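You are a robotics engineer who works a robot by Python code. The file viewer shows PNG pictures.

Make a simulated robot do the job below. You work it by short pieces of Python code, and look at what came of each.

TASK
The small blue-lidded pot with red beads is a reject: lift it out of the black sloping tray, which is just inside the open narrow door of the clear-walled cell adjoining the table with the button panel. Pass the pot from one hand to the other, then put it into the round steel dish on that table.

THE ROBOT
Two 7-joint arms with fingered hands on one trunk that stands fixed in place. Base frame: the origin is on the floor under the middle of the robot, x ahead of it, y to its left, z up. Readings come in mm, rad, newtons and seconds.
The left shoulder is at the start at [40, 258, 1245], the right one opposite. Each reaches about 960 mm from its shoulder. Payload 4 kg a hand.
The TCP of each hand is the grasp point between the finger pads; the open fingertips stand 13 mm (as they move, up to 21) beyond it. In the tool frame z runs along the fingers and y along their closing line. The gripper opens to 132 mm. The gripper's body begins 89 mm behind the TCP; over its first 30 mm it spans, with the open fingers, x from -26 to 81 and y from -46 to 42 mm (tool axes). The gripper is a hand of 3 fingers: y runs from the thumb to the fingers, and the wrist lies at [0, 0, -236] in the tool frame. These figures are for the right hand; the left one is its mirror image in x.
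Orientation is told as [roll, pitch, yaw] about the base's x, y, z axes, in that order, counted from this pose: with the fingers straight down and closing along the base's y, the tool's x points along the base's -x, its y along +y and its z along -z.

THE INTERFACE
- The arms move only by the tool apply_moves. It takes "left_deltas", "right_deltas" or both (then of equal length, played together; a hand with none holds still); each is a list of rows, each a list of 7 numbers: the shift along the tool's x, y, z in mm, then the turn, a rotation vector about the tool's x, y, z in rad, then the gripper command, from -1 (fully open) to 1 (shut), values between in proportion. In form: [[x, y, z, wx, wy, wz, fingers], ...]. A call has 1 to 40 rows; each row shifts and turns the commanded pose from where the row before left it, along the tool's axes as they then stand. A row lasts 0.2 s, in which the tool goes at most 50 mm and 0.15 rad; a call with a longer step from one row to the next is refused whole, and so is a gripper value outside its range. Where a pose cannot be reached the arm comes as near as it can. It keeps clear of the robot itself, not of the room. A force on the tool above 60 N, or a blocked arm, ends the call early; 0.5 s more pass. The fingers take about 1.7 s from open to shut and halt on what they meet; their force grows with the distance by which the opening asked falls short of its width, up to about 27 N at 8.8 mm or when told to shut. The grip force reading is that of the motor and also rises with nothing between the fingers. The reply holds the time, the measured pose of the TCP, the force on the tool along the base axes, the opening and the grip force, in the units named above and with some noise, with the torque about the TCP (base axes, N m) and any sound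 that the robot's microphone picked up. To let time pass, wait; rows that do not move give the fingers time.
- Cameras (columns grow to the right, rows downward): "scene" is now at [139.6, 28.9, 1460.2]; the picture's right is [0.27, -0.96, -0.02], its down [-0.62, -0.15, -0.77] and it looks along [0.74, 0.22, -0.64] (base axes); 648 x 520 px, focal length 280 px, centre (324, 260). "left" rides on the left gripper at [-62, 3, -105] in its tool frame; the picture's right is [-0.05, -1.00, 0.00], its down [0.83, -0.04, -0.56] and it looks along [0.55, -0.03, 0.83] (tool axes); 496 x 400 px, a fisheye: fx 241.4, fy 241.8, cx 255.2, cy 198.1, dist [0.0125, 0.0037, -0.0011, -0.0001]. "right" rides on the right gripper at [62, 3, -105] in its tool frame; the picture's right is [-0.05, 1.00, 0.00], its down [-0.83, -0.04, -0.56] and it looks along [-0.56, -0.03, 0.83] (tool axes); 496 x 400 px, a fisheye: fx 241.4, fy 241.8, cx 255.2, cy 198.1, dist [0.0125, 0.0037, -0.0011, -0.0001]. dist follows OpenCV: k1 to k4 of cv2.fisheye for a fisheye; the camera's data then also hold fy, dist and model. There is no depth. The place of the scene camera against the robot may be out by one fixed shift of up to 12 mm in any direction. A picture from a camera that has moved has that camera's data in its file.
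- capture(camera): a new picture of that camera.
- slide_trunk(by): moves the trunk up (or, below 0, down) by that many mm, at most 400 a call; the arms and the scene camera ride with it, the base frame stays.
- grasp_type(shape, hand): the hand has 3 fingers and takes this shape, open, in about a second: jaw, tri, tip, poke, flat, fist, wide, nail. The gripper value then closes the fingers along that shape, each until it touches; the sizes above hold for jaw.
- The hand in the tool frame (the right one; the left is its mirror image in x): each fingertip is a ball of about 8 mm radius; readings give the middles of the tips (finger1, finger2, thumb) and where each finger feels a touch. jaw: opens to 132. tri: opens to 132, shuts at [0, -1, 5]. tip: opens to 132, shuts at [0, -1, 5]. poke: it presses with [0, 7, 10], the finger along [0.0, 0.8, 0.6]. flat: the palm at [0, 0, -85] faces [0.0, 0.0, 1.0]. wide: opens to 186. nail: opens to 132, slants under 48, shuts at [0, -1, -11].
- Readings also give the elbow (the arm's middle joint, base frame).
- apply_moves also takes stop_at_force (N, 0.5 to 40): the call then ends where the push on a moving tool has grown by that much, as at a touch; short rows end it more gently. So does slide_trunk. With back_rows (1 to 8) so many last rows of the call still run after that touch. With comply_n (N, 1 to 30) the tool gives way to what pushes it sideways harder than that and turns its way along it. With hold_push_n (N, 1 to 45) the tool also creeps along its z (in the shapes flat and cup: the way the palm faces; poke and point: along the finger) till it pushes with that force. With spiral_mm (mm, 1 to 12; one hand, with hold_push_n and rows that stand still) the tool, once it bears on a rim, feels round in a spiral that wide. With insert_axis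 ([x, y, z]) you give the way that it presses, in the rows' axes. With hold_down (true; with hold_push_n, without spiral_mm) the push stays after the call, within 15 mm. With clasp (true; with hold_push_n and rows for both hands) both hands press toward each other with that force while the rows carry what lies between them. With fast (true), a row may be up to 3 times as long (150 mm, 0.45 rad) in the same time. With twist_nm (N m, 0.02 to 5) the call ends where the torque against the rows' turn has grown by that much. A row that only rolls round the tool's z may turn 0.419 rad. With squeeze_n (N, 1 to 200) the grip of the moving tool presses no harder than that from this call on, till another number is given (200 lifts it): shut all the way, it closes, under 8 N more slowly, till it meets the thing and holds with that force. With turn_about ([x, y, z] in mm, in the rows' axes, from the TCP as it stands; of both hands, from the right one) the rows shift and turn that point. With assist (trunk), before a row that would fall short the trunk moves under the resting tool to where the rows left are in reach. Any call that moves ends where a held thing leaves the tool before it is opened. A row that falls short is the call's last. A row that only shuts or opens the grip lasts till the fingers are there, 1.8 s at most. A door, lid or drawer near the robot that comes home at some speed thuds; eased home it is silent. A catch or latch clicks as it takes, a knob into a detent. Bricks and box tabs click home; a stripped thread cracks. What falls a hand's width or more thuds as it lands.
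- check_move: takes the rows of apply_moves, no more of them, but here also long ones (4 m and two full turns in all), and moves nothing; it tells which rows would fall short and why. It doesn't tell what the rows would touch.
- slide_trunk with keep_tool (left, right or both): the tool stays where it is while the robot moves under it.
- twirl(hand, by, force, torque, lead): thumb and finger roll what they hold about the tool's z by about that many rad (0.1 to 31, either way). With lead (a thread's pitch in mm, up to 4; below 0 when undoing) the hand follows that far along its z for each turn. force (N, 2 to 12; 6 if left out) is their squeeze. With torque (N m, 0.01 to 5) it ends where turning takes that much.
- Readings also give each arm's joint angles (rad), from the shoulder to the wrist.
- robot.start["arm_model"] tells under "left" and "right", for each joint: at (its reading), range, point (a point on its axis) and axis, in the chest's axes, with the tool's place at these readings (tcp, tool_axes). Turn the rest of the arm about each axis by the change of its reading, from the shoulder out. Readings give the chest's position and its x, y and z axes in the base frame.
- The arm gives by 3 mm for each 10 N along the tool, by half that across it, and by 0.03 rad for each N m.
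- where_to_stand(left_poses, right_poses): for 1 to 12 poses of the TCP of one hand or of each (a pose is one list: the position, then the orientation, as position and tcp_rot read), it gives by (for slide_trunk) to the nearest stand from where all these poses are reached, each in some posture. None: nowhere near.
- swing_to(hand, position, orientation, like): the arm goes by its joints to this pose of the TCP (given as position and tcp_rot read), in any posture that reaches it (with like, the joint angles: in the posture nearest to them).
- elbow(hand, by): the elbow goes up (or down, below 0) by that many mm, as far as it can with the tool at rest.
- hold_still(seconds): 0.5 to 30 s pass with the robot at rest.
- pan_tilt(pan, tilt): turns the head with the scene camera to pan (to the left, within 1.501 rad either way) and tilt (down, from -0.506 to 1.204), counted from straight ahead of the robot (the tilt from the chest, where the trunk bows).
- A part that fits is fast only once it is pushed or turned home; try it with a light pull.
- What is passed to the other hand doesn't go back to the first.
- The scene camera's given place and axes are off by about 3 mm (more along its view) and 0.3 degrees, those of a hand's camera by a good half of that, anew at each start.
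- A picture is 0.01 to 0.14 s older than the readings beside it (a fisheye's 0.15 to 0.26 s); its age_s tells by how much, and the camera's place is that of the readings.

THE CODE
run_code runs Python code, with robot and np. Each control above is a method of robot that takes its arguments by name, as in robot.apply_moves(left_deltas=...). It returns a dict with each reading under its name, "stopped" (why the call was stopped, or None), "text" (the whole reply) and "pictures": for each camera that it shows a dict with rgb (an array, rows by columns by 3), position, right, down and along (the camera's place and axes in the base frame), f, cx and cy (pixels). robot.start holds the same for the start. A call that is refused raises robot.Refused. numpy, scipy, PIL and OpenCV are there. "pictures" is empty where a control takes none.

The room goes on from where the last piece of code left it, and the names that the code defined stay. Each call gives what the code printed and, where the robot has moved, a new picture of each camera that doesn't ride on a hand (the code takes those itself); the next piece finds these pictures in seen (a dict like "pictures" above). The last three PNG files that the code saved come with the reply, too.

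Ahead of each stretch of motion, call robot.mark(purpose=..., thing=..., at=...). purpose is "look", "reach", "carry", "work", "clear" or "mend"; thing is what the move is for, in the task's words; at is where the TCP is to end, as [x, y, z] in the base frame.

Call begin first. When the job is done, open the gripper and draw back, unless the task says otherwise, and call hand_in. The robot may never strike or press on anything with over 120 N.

Request:
begin()

```text
The code runs in /workdir/runs/start0.
t: 0.0
left_position: [405.7, 368.1, 1272.4]
left_tcp_rot: [-0.003, 0.0, 0.002]
left_contact_force: [0.1, 0.1, 1.3]
left_ft_torque: [0.01, 0.03, -0.01]
left_grip_width: 131.9
left_finger_force: 0.1
left_shape: jaw
left_fingertips: [[-12.1, 73.6, 5.2], [12.4, 73.9, 5.7], [0.1, -75.3, 4.0]]
left_joint angles: [0.086, 2.117, 0.562, 2.072, 2.314, -1.714, 2.292]
left_elbow: [68.4, 538.6, 1435.5]
right_position: [524.9, 55.6, 1273.2]
right_tcp_rot: [-0.002, 0.002, 0.001]
right_contact_force: [1.2, -0.7, 0.1]
right_ft_torque: [-0.03, -0.02, 0.03]
right_grip_width: 132.0
right_finger_force: 0.1
right_shape: jaw
right_fingertips: [[11.6, 74.6, 5.7], [-12.8, 73.5, 5.3], [-0.5, -75.4, 4.0]]
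right_joint angles: [1.927, 0.084, -1.185, 1.375, 1.772, -2.011, -0.183]
right_elbow: [366.5, -259.6, 1344.1]
trunk travel left (down, up): [-275.0, 187.0]
chest position: [4.1, 1.5, 1248.0]
chest axes: [[0.9956, -0.0002, -0.0938], [0.0, 1.0, -0.0018], [0.0938, 0.0017, 0.9956]]
head pan, tilt: [0.271, 0.602]
at 0 s; pictures: scene
```

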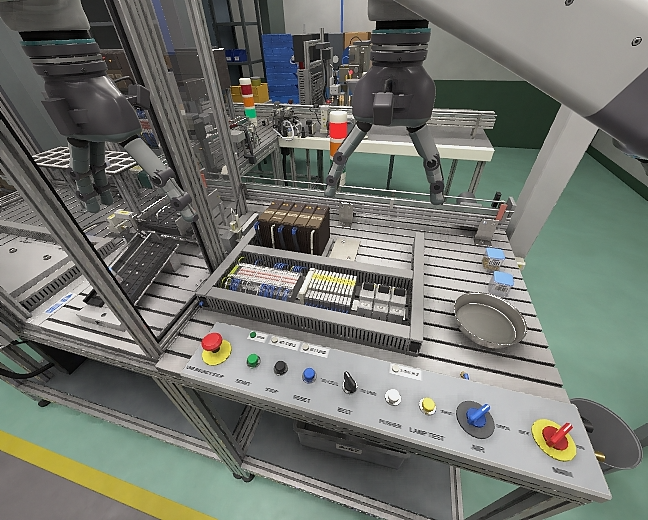

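```python
from PIL import Image
import numpy as np, cv2
print(robot.start.keys())
for k,v in robot.start.items():
    if k not in('pictures','text'): print(k,v)
def save(p,name,scale=2,crop=None):
    im=Image.fromarray(p['rgb'])
    if crop: im=im.crop(crop)
    im=im.resize((int(im.width*scale),int(im.height*scale)),Image.LANCZOS); im.save(name)
S0=robot.capture(camera='scene')
print(S0.keys())
S0=S0['pictures']['scene']
print({k:v for k,v in S0.items() if k!='rgb'})
L0=robot.capture(camera='left')['pictures']['left']
R0=robot.capture(camera='right')['pictures']['right']
print({k:v for k,v in L0.items() if k!='rgb'})
save(S0,'s0.png',2);save(L0,'l0.png',2);save(R0,'r0.png',2)
```

```text
dict_keys(['stopped', 'text', 't', 'left_position', 'left_tcp_rot', 'left_contact_force', 'left_ft_torque', 'left_grip_width', 'left_finger_force', 'left_shape', 'left_fingertips', 'left_joint angles', 'left_elbow', 'right_position', 'right_tcp_rot', 'right_contact_force', 'right_ft_torque', 'right_grip_width', 'right_finger_force', 'right_shape', 'right_fingertips', 'right_joint angles', 'right_elbow', 'trunk travel left (down, up)', 'chest position', 'chest axes', 'head pan, tilt', 'pictures', 'arm_model'])
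stopped None
t 0.0
left_position [405.7, 368.1, 1272.4]
left_tcp_rot [-0.003, 0.0, 0.002]
left_contact_force [0.1, 0.1, 1.3]
left_ft_torque [0.01, 0.03, -0.01]
left_grip_width 131.9
left_finger_force 0.1
left_shape jaw
left_fingertips [[-12.1, 73.6, 5.2], [12.4, 73.9, 5.7], [0.1, -75.3, 4.0]]
left_joint angles [0.086, 2.117, 0.562, 2.072, 2.314, -1.714, 2.292]
left_elbow [68.4, 538.6, 1435.5]
right_position [524.9, 55.6, 1273.2]
right_tcp_rot [-0.002, 0.002, 0.001]
right_contact_force [1.2, -0.7, 0.1]
right_ft_torque [-0.03, -0.02, 0.03]
right_grip_width 132.0
right_finger_force 0.1
right_shape jaw
right_fingertips [[11.6, 74.6, 5.7], [-12.8, 73.5, 5.3], [-0.5, -75.4, 4.0]]
right_joint angles [1.927, 0.084, -1.185, 1.375, 1.772, -2.011, -0.183]
right_elbow [366.5, -259.6, 1344.1]
trunk travel left (down, up) [-275.0, 187.0]
chest position [4.1, 1.5, 1248.0]
chest axes [[0.9956, -0.0002, -0.0938], [0.0, 1.0, -0.0018], [0.0938, 0.0017, 0.9956]]
head pan, tilt [0.271, 0.602]
arm_model {'left': {'at': [0.08465, 2.11726, 0.56112, 2.07153, 2.31466, -1.71479, 2.29197], 'range': [[-1.15192, 2.96706], [-0.40143, 2.56563], [-2.56563, 2.56563], [0.03491, 2.51327], [-2.86234, 2.86234], [-2.00713, 2.00713], [-3.00197, 3.00197]], 'point': [[36.0, 182.5, 0.9], [36.0, 256.0, 1.1], [31.3, 343.0, 54.0], [45.8, 537.1, 194.0], [143.3, 478.7, 241.7], [370.1, 362.3, 299.8], [375.4, 362.5, 245.1]], 'axis': [[0.0002, -1.0, -0.0017], [0.9961, 0.0, 0.0877], [0.0457, -0.8535, -0.5191], [0.5935, 0.4412, -0.6732], [-0.7269, 0.653, -0.2128], [-0.6562, -0.7517, -0.0654], [-0.0963, -0.0025, 0.9953]], 'slides': [False, False, False, False, False, False, False], 'tcp': [392.8, 362.9, 64.6], 'tool_axes': [[-0.9954, -0.0011, -0.0963], [-0.0014, 1.0, 0.0024], [0.0963, 0.0025, -0.9953]]}, 'right': {'at': [1.92754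, 0.0843, -1.18508, 1.37549, 1.77186, -2.01097, -0.18239], 'range': [[-1.15192, 2.96706], [-0.40143, 2.56563], [-2.56563, 2.56563], [0.03491, 2.51327], [-2.86234, 2.86234], [-2.00713, 2.00713], [-3.00197, 3.00197]], 'point': [[36.0, -186.8, 0.3], [36.0, -260.4, 0.2], [131.1, -269.0, 35.9], [350.9, -260.0, 131.3], [394.7, -162.4, 192.5], [489.5, 50.8, 310.5], [494.7, 51.0, 255.8]], 'axis': [[0.0002, -1.0, -0.0017], [0.3522, 0.0017, -0.9359], [0.9326, -0.0846, 0.3508], [-0.3559, -0.3764, 0.8554], [0.1224, 0.8887, 0.4419], [0.9789, -0.1815, 0.094], [0.096, 0.0024, -0.9954]], 'slides': [False, False, False, False, False, False, False], 'tcp': [512.1, 51.4, 75.3], 'tool_axes': [[-0.9954, 0.0001, -0.096], [-0.0001, 1.0, 0.0024], [0.096, 0.0024, -0.9954]]}}
dict_keys(['stopped', 'text', 'taken', 'pictures'])
{'position': array([ 139.6,   28.9, 1460.2]), 'right': array([ 0.2666, -0.9635, -0.0234]), 'down': array([-0.6203, -0.1529, -0.7693]), 'along': array([ 0.7377,  0.2196, -0.6384]), 'f': 279.5, 'cx': 324.0, 'cy': 260.0, 'age_s': 0.038}
{'position': array([ 466.3,  372.2, 1377.3]), 'right': array([ 0.0528, -0.9986, -0.    ]), 'down': array([-0.8302, -0.0439,  0.5557]), 'along': array([-0.5549, -0.0294, -0.8314]), 'f': 241.4, 'cx': 255.2, 'cy': 198.1, 'fy': 241.8, 'dist': array([ 0.0125,  0.0037, -0.0011, -0.0001]), 'model': 'fisheye', 'age_s': 0.23}
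at 0 s; pictures: s0.png, l0.png, r0.png
```

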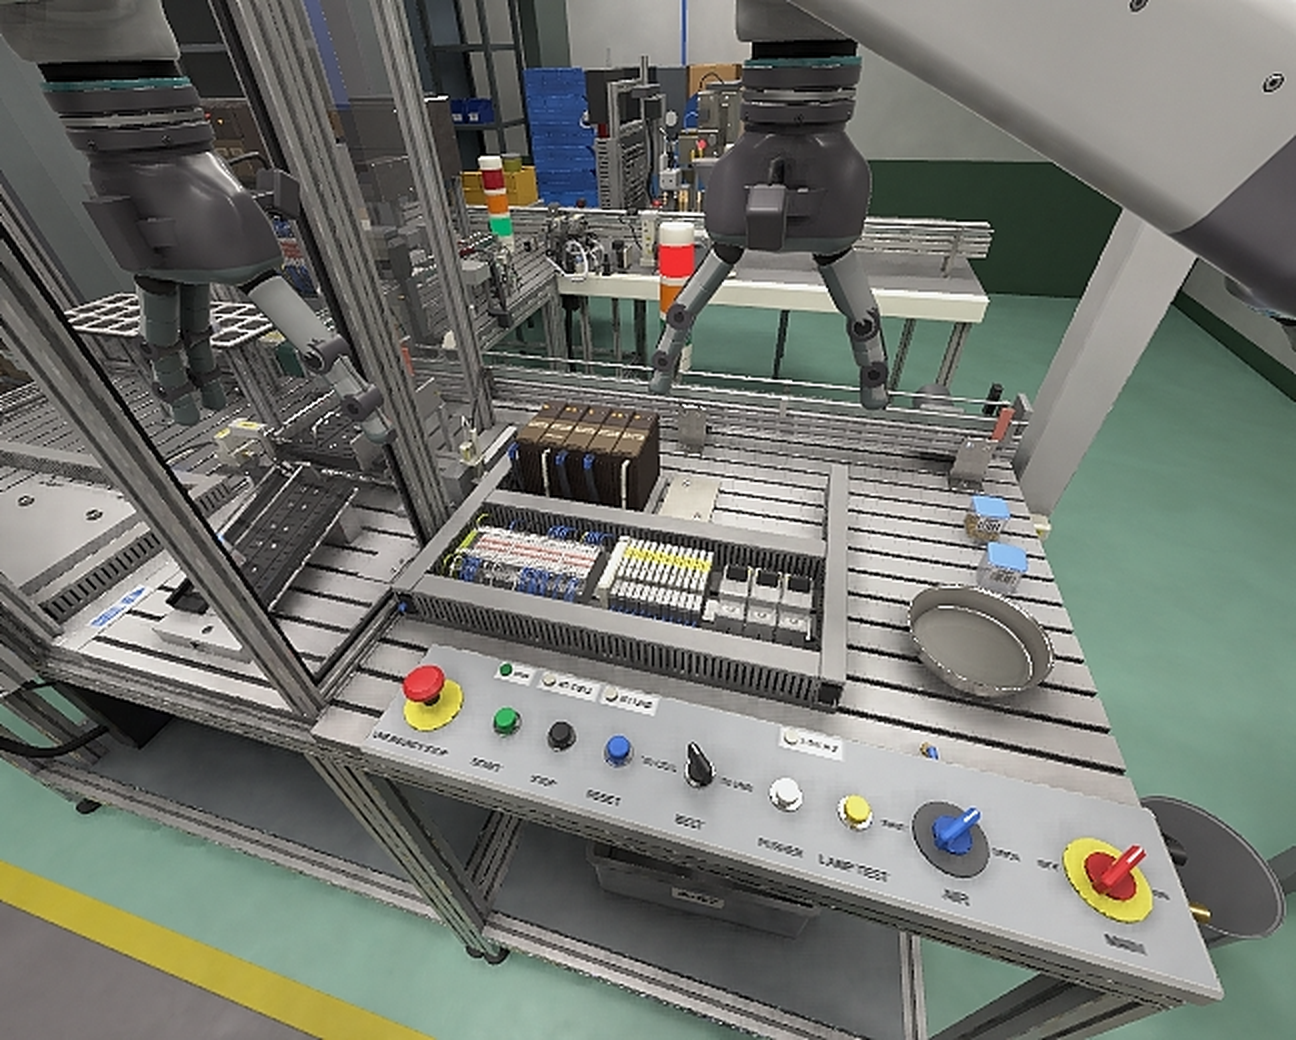

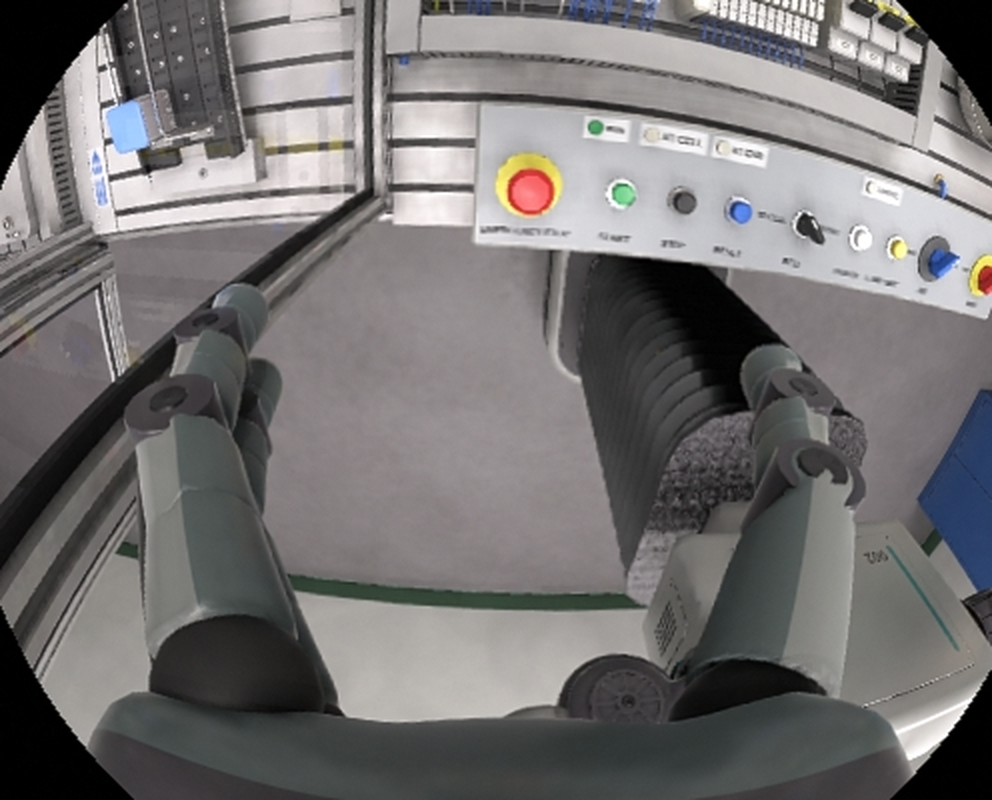

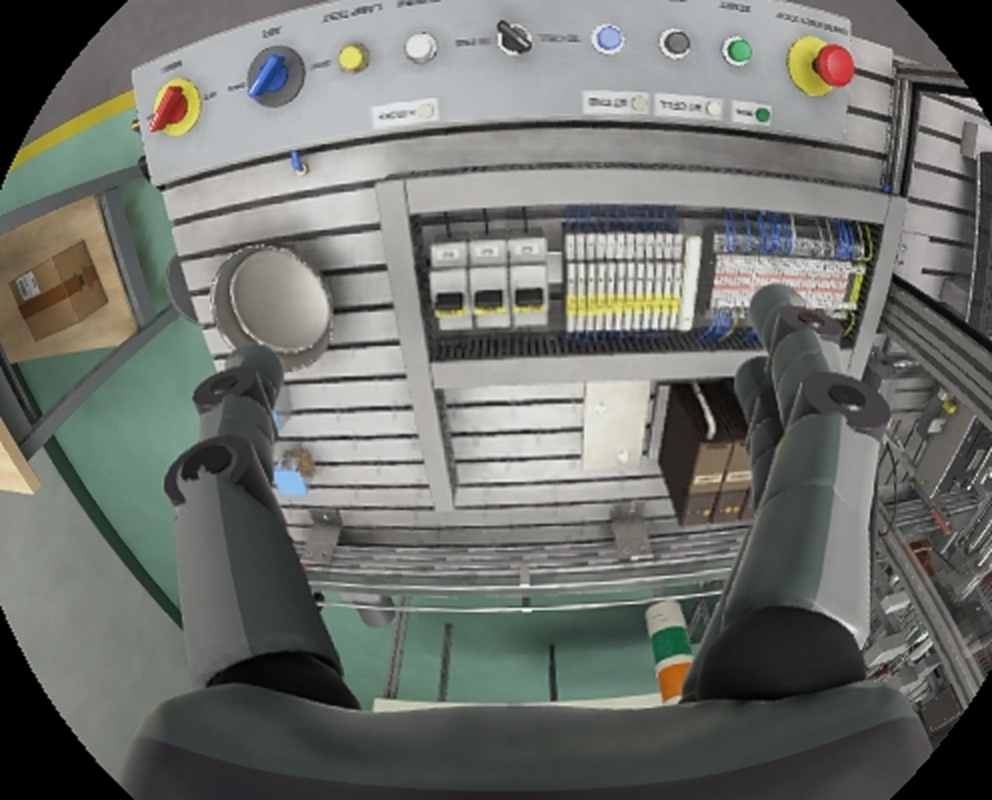

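```python
save(S0,'s0.png',5,(0,150,260,400));save(L0,'l0.png',5,(0,0,240,200));save(R0,'r0.png',5,(330,0,496,260))
print({k:v for k,v in R0.items() if k!='rgb'})
```

```text
{'position': array([ 464.3,   58.7, 1377.8]), 'right': array([ 0.0526,  0.9986, -0.0017]), 'down': array([ 0.831 , -0.0429,  0.5545]), 'along': array([ 0.5537, -0.0306, -0.8321]), 'f': 241.4, 'cx': 255.2, 'cy': 198.1, 'fy': 241.8, 'dist': array([ 0.0125,  0.0037, -0.0011, -0.0001]), 'model': 'fisheye', 'age_s': 0.213}
at 0 s; pictures: s0.png, l0.png, r0.png
```

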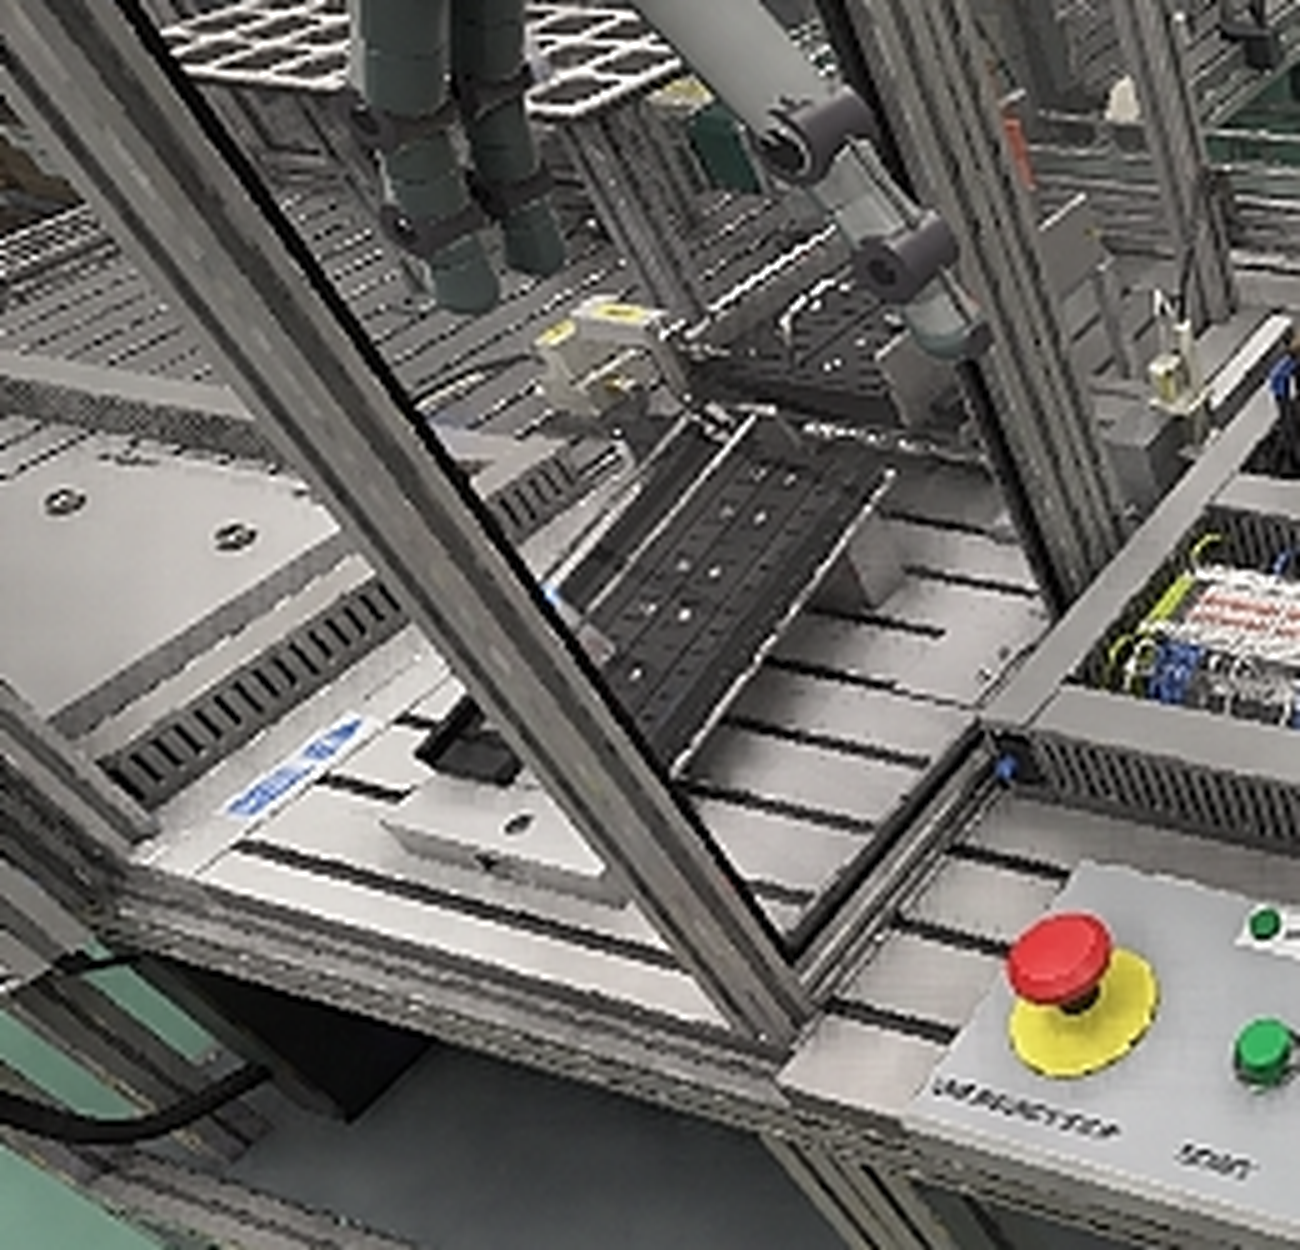

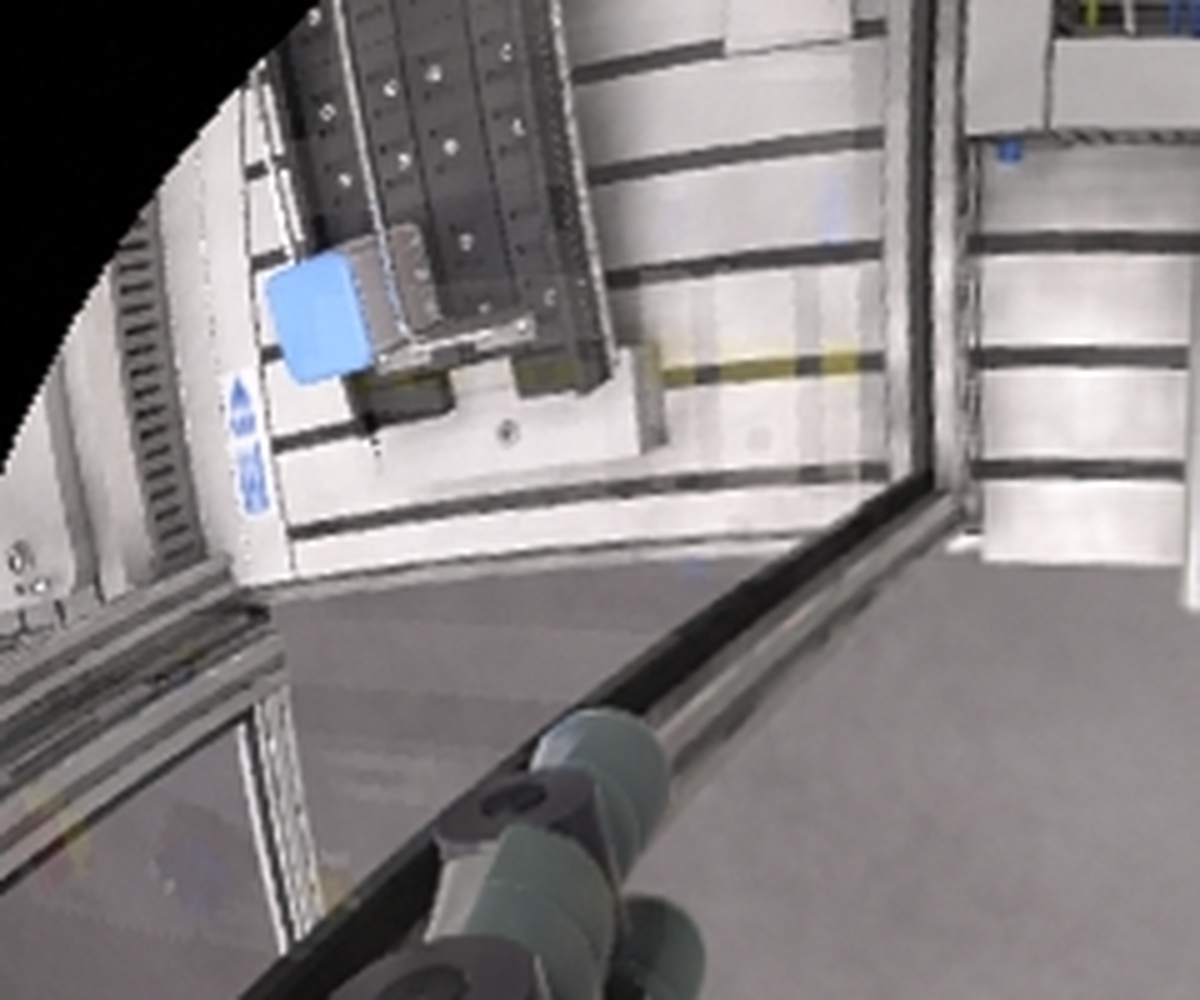

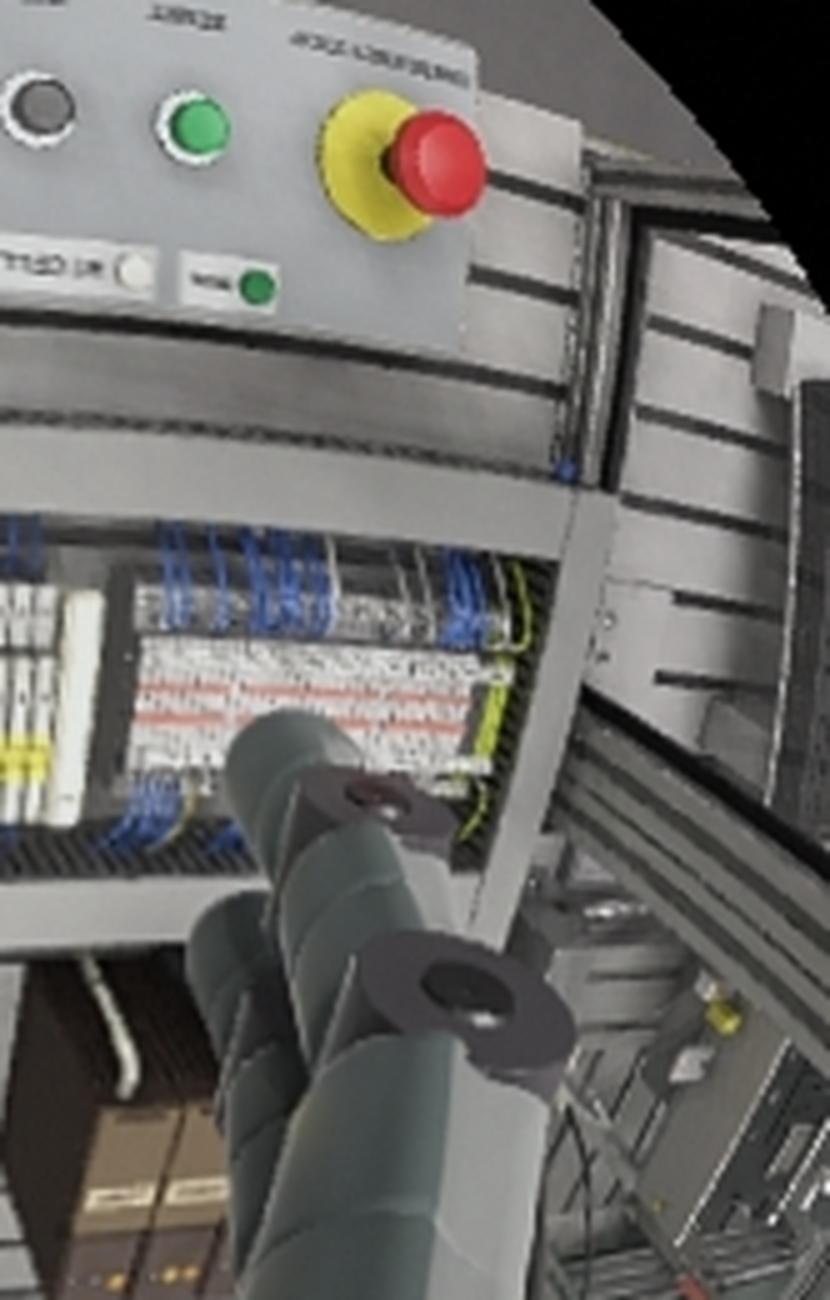

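```python
robot.mark(purpose='look',thing='open narrow door of the cell',at=[405.7,368.1,1272.4])
r=robot.pan_tilt(pan=1.0,tilt=0.55)
print(r['text'])
S1=robot.capture(camera='scene')['pictures']['scene']
print({k:v for k,v in S1.items() if k!='rgb'})
save(S1,'s1.png',2)
```

```text
t: 1.5
left_position: [405.6, 367.8, 1272.7]
left_tcp_rot: [-0.003, 0.002, 0.002]
left_contact_force: [-0.3, 0.0, -0.3]
left_ft_torque: [0.0, 0.02, -0.04]
left_grip_width: 131.9
left_finger_force: 0.1
left_shape: jaw
left_fingertips: [[-12.1, 73.6, 5.2], [12.4, 73.9, 5.7], [0.1, -75.3, 4.0]]
left_joint angles: [0.084, 2.117, 0.562, 2.07, 2.316, -1.716, 2.292]
left_elbow: [68.4, 538.6, 1435.5]
right_position: [524.8, 55.5, 1272.7]
right_tcp_rot: [-0.002, 0.002, 0.001]
right_contact_force: [0.5, -0.2, 0.2]
right_ft_torque: [0.02, 0.02, 0.03]
right_grip_width: 132.0
right_finger_force: 0.0
right_shape: jaw
right_fingertips: [[11.6, 74.6, 5.7], [-12.8, 73.5, 5.3], [-0.5, -75.4, 4.0]]
right_joint angles: [1.927, 0.084, -1.185, 1.375, 1.772, -2.012, -0.182]
right_elbow: [366.5, -259.6, 1344.1]
trunk travel left (down, up): [-275.0, 187.0]
chest position: [4.1, 1.5, 1248.0]
chest axes: [[0.9956, -0.0002, -0.0938], [0.0, 1.0, -0.0018], [0.0938, 0.0017, 0.9956]]
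head pan, tilt: [1.0, 0.55]
{'position': array([  99.7,   86.7, 1468.9]), 'right': array([ 0.8376, -0.5408, -0.0779]), 'down': array([-0.3615, -0.4415, -0.8212]), 'along': array([ 0.4097,  0.716 , -0.5652]), 'f': 279.5, 'cx': 324.0, 'cy': 260.0, 'age_s': 0.032}
at 1 s; pictures: scene, s1.png
```

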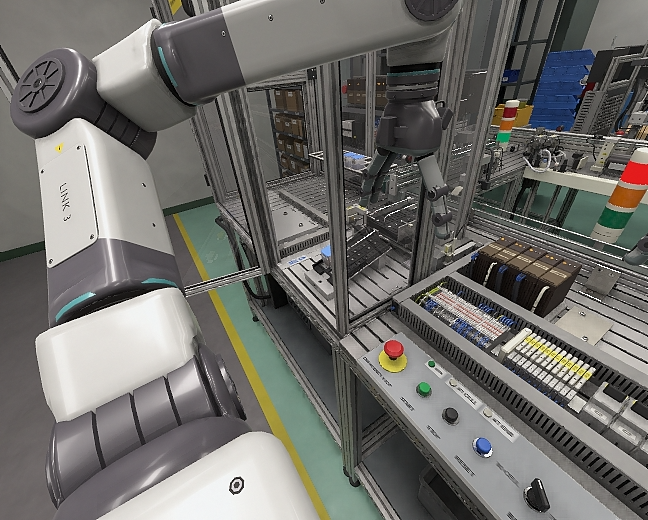

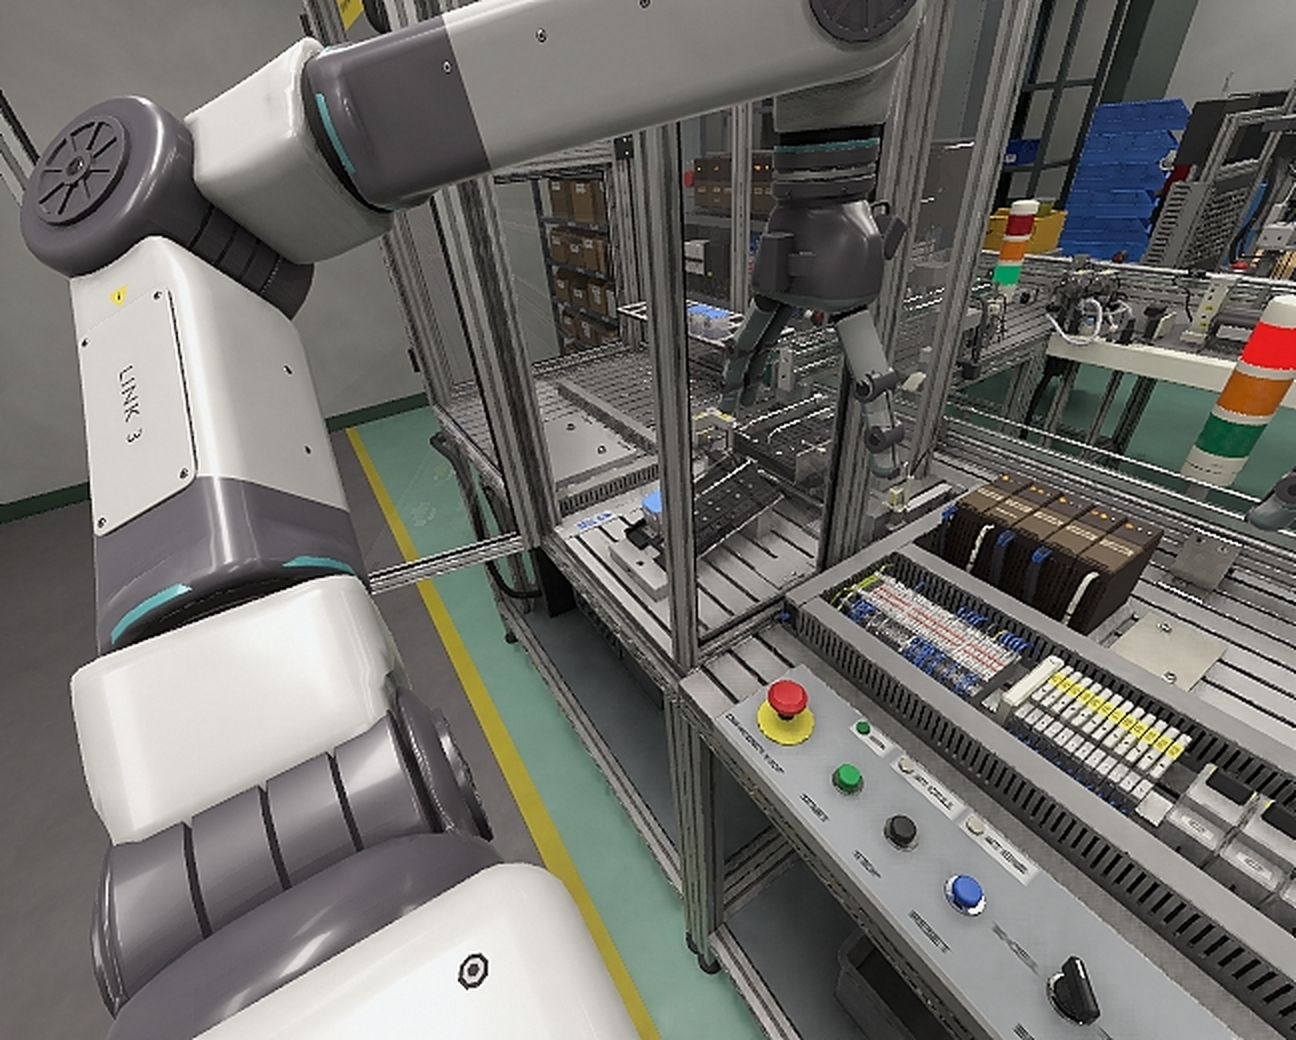

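```python
def ray(p,u,v):
    if p.get('model')=='fisheye':
        K=np.array([[p['f'],0,p['cx']],[0,p['fy'],p['cy']],[0,0,1.]])
        x=(u-p['cx'])/p['f'];y=(v-p['cy'])/p['fy'];td=np.hypot(x,y);k=p['dist'];t=td
        for i in range(20):
            t=td/(1+k[0]*t**2+k[1]*t**4+k[2]*t**6+k[3]*t**8)
        s=np.sin(t)/max(td,1e-9);d=np.array([x*s,y*s,np.cos(t)])
    else:
        d=np.array([(u-p['cx'])/p['f'],(v-p['cy'])/p['f'],1.])
    w=d[0]*p['right']+d[1]*p['down']+d[2]*p['along']
    return np.array(p['position'],float),w/np.linalg.norm(w)
def proj(p,X):
    X=np.array(X,float)-p['position'];c=np.array([X@p['right'],X@p['down'],X@p['along']])
    if p.get('model')=='fisheye':
        r=np.hypot(c[0],c[1]);t=np.arctan2(r,c[2]);k=p['dist']
        td=t*(1+k[0]*t**2+k[1]*t**4+k[2]*t**6+k[3]*t**8)
        return np.array([p['cx']+p['f']*td*c[0]/max(r,1e-9),p['cy']+p['fy']*td*c[1]/max(r,1e-9)])
    return np.array([p['cx']+p['f']*c[0]/c[2],p['cy']+p['f']*c[1]/c[2]])
def tri(*obs):
    A=np.zeros((3,3));b=np.zeros(3);rs=[]
    for p,u,v in obs:
        o,d=ray(p,u,v);M=np.eye(3)-np.outer(d,d);A+=M;b+=M@o;rs.append((o,d))
    X=np.linalg.solve(A,b)
    return X.round(1),[round(float(np.linalg.norm(np.cross(X-o,d))),1) for o,d in rs]
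def onz(p,u,v,z):
    o,d=ray(p,u,v);return (o+d*(z-o[2])/d[2]).round(1)
def onax(p,u,v,ax,val):
    o,d=ray(p,u,v);return (o+d*(val-o[ax])/d[ax]).round(1)
from PIL import ImageDraw
def grid(p,name,crop,scale,step=20,pts=None,lines=None):
    im=Image.fromarray(p['rgb']).crop(crop)
    im=im.resize((im.width*scale,im.height*scale),Image.BICUBIC);d=ImageDraw.Draw(im)
    f=lambda u,v:((u-crop[0]+.5)*scale,(v-crop[1]+.5)*scale)
    for u in range((crop[0]//step+1)*step,crop[2],step):
        x,_=f(u,0);d.line([(x,0),(x,8)],fill=(255,0,0));d.text((x+2,8),str(u),fill=(255,255,0))
    for v in range((crop[1]//step+1)*step,crop[3],step):
        _,y=f(0,v);d.line([(0,y),(8,y)],fill=(255,0,0));d.text((10,y-4),str(v),fill=(255,255,0))
    for u in range((crop[0]//step+1)*step,crop[2],step):
        for v in range((crop[1]//step+1)*step,crop[3],step):
            x,y=f(u,v);d.ellipse([x-1,y-1,x+1,y+1],fill=(255,0,0))
    for X in pts or []:
        x,y=f(*proj(p,X));d.ellipse([x-3,y-3,x+3,y+3],outline=(0,255,0))
    for a,b in lines or []:
        a=np.array(a,float);b=np.array(b,float)
        d.line([f(*proj(p,a+(b-a)*t)) for t in np.linspace(0,1,30)],fill=(255,0,255))
    im.save(name)
grid(S1,'a.png',(230,200,430,380),6)
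grid(S0,'b.png',(0,220,240,400),5)
grid(L0,'c.png',(0,0,300,200),4)
```

```text
at 1 s; pictures: a.png, b.png, c.png
```

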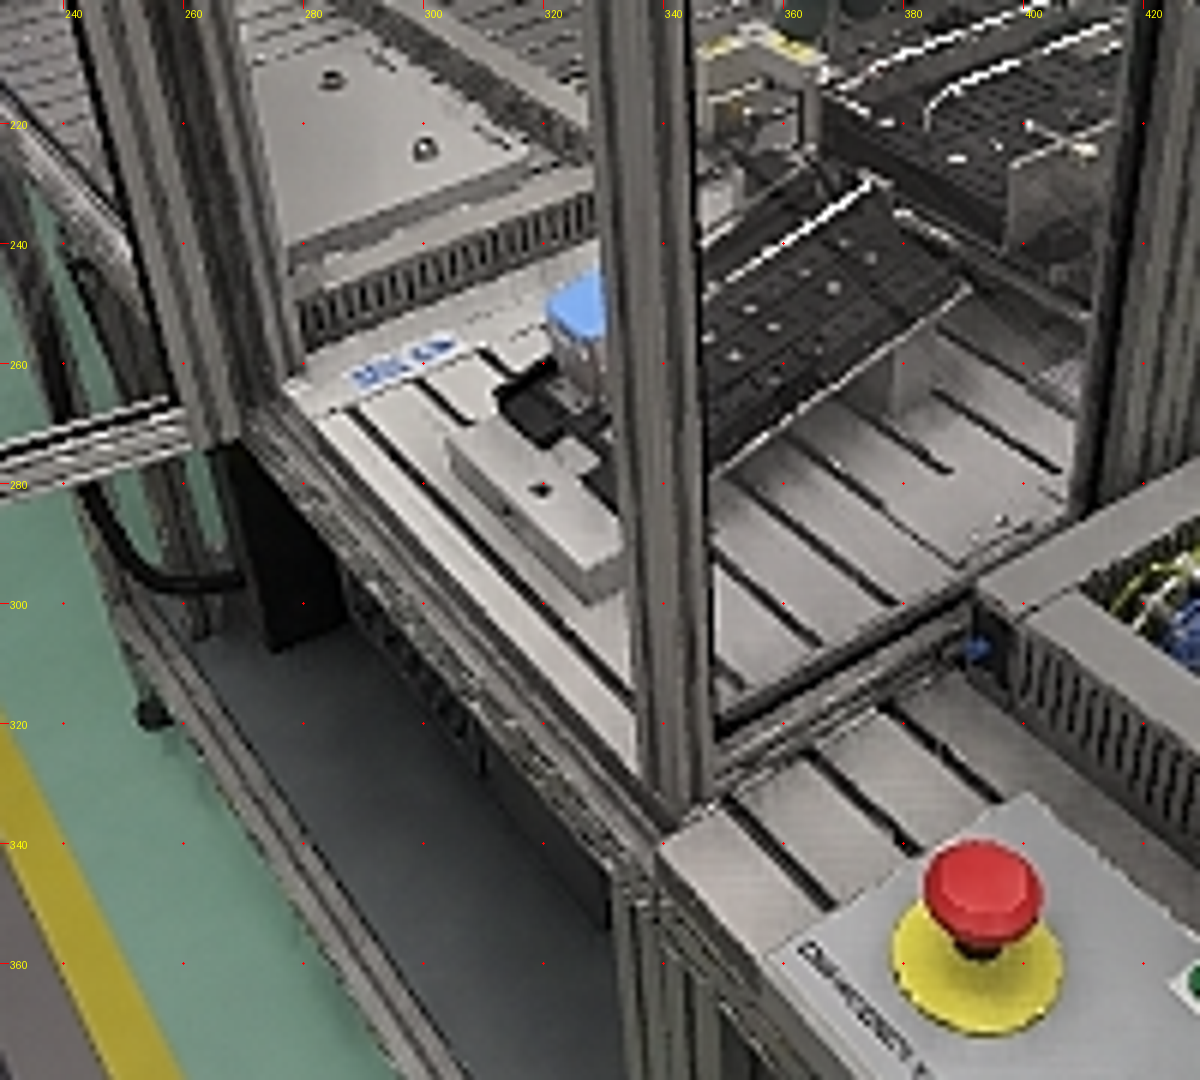

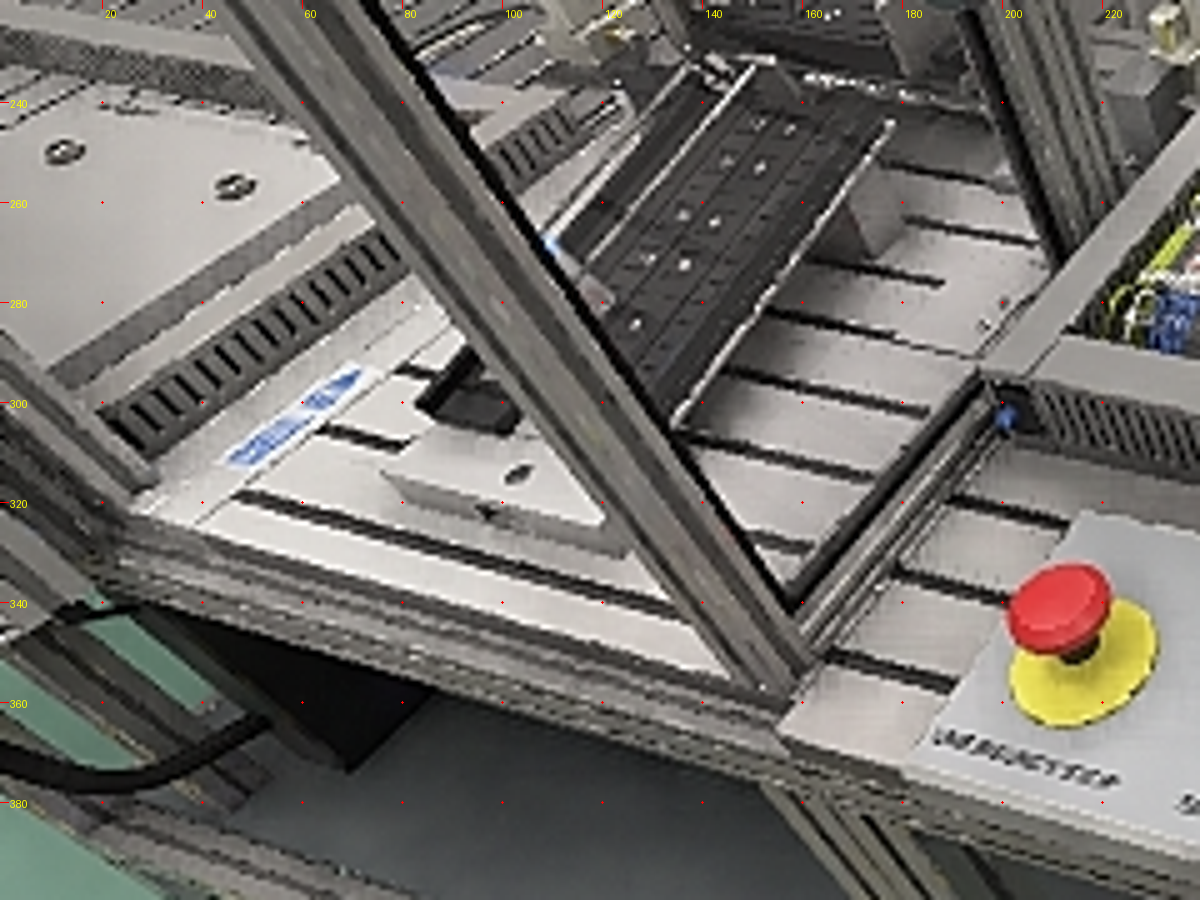

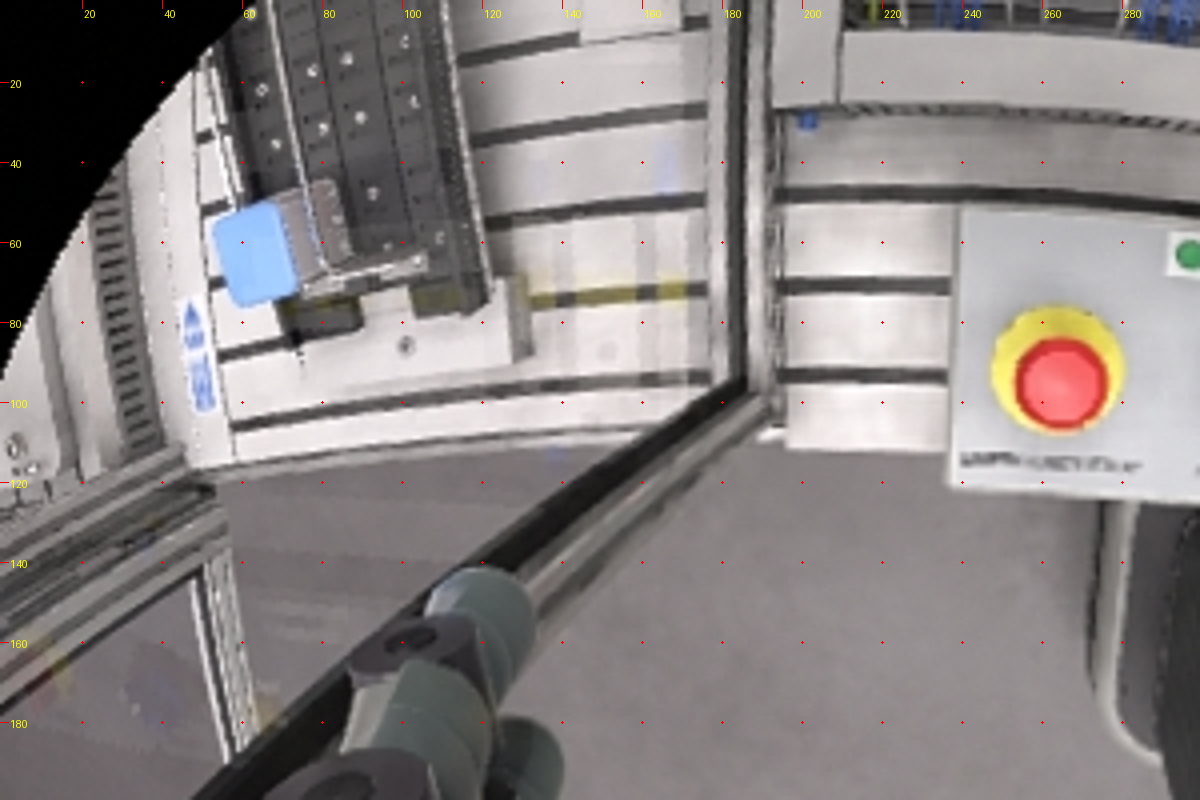

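```python
print('screw',tri((S1,319.7,281),(S0,103,314),(L0,100.5,85.7)))
print('estop',tri((S1,393.5,347),(S0,211.5,340),(L0,264.7,95.5),(R0,417.5,32)))
print('corner',tri((S1,339,341),(S0,155.5,365.5),(L0,196,111.5),(R0,445.5,24)))
print('blue',tri((S1,392.5,307.5),(S0,201,303),(L0,201,29.5),(R0,443,93.5)))
print('lid near-left',tri((S1,320.7,251.5),(L0,58,75.5)))
print('lid near-right',tri((S1,327,256),(L0,73.5,72.5)))
print('lid far-right',tri((S0,110.5,268),(L0,68,49.5)))
print('block',tri((S1,304,272.5),(S0,76,314),(L0,72,95)))
print('block2',tri((S1,327,294),(S0,120,325),(L0,127.5,90)))
print('tray rail',tri((S1,348,279),(S0,135,304),(L0,121.5,69)))
print('tray rail top',tri((S1,391,247.5),(S0,178,243.5)))
```

```text
screw (array([422. , 687.7, 925.6]), [1.1, 2.1, 1.8])
estop (array([399.5, 351.5, 970.1]), [1.2, 2.4, 1.4, 2.5])
corner (array([349.5, 485.9, 894.3]), [1.2, 2.6, 1.2, 2.3])
blue (array([512.2, 467.6, 929. ]), [1.6, 2.0, 1.1, 2.0])
lid near-left (array([464.5, 741.3, 990.2]), [0.9, 0.9])
lid near-right (array([462.3, 698.3, 994.6]), [1.1, 1.1])
lid far-right (array([ 505.3,  698.3, 1005.6]), [2.6, 2.6])
block (array([412.7, 779.2, 910.2]), [2.5, 0.6, 2.9])
block2 (array([406.5, 622.8, 924.3]), [0.8, 0.2, 0.9])
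tray rail (array([455.2, 600.4, 965.8]), [10.0, 8.8, 6.9])
tray rail top (array([651.8, 620.1, 989.3]), [1.9, 1.9])
at 1 s; pictures: none, as the robot has not moved
```

```python
z=898
for n,p,u,v in [('tbl corner',S0,155.5,365.5),('cell edge L',S0,25,322),('cell edge R',S0,148,357),('post in',S0,146,355),('post R',S0,162,352),('post back',S0,158,342),('left post',S0,30,316),('left post',S0,25,318),
 ('slot a',S0,46,318),('slot b',S0,134,342),
 ('S1 post l',S1,335.5,329),('S1 post n',S1,342.5,335),('S1 post r',S1,348,332),('S1 left post',S1,277,264),('S1 left post2',S1,280,261),('S1 hinge',S1,265,274),('S1 door',S1,231,279),('S1 door',S1,187,292),
 ('L left',L0,47,116),('L left2',L0,45,112),('L door',L0,51,142),('L door',L0,62,190),('L post',L0,186,100),('L post',L0,190,108),('L sidewall',L0,184,90),('L sidewall',L0,184,10),('L slot',L0,57,106),('L slot',L0,176,93.5)]:
    print(n,onz(p,u,v,z))
grid(S1,'a.png',(150,0,450,300),4)
grid(L0,'c.png',(0,80,200,400),4)
```

```text
tbl corner [350.3 485.4 898. ]
cell edge L [365.4 901.2 898. ]
cell edge R [363.4 517.  898. ]
post in [366.4 525.2 898. ]
post R [382.3 494.8 898. ]
post back [402.4 522.8 898. ]
left post [383.4 909.2 898. ]
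left post [375.1 915.2 898. ]
slot a [389.1 860.6 898. ]
slot b [387.8 578.9 898. ]
S1 post l [362.5 519.6 898. ]
S1 post n [365.5 492.3 898. ]
S1 post r [382.8 491.7 898. ]
S1 left post [366.7 897.3 898. ]
S1 left post2 [383.7 907.9 898. ]
S1 hinge [307.6 868.7 898. ]
S1 door [201.8 917.4 898. ]
S1 door [ 60.9 942.1 898. ]
L left [368.8 897.1 898. ]
L left2 [380.2 901.7 898. ]
L door [296.5 906.6 898. ]
L door [145.  925.6 898. ]
L post [374.9 506.3 898. ]
L post [358.  498.5 898. ]
L sidewall [395.7 509.7 898. ]
L sidewall [556.9 508.9 898. ]
L slot [389.8 851.4 898. ]
L slot [389.1 526.8 898. ]
at 1 s; pictures: a.png, c.png
```

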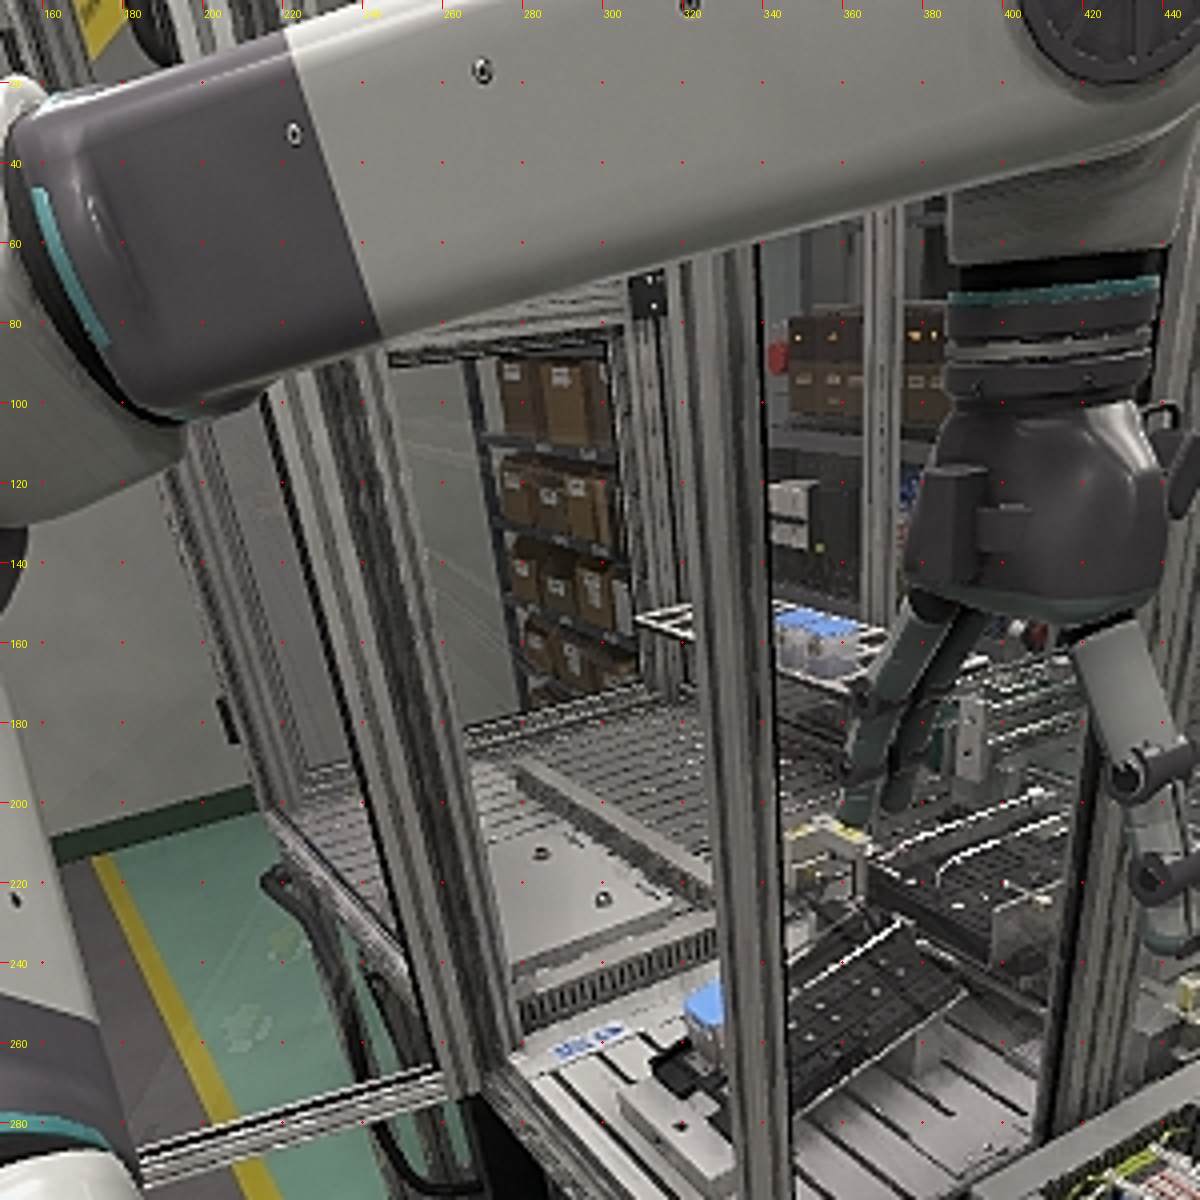

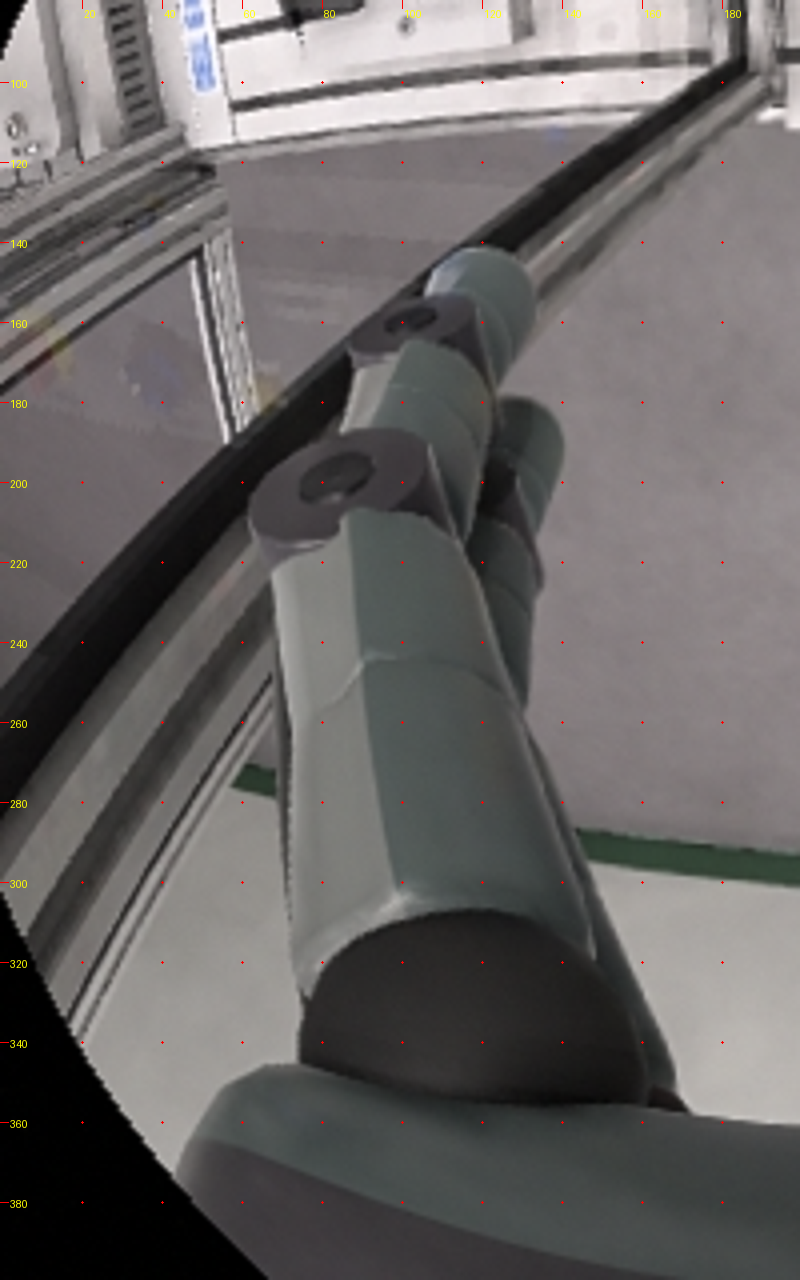

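```python
grid(S0,'a.png',(440,230,560,370),8,10)
grid(R0,'b.png',(90,100,190,260),7,10)
grid(L0,'c.png',(40,0,140,100),10,10)
```

```text
at 1 s; pictures: a.png, b.png, c.png
```

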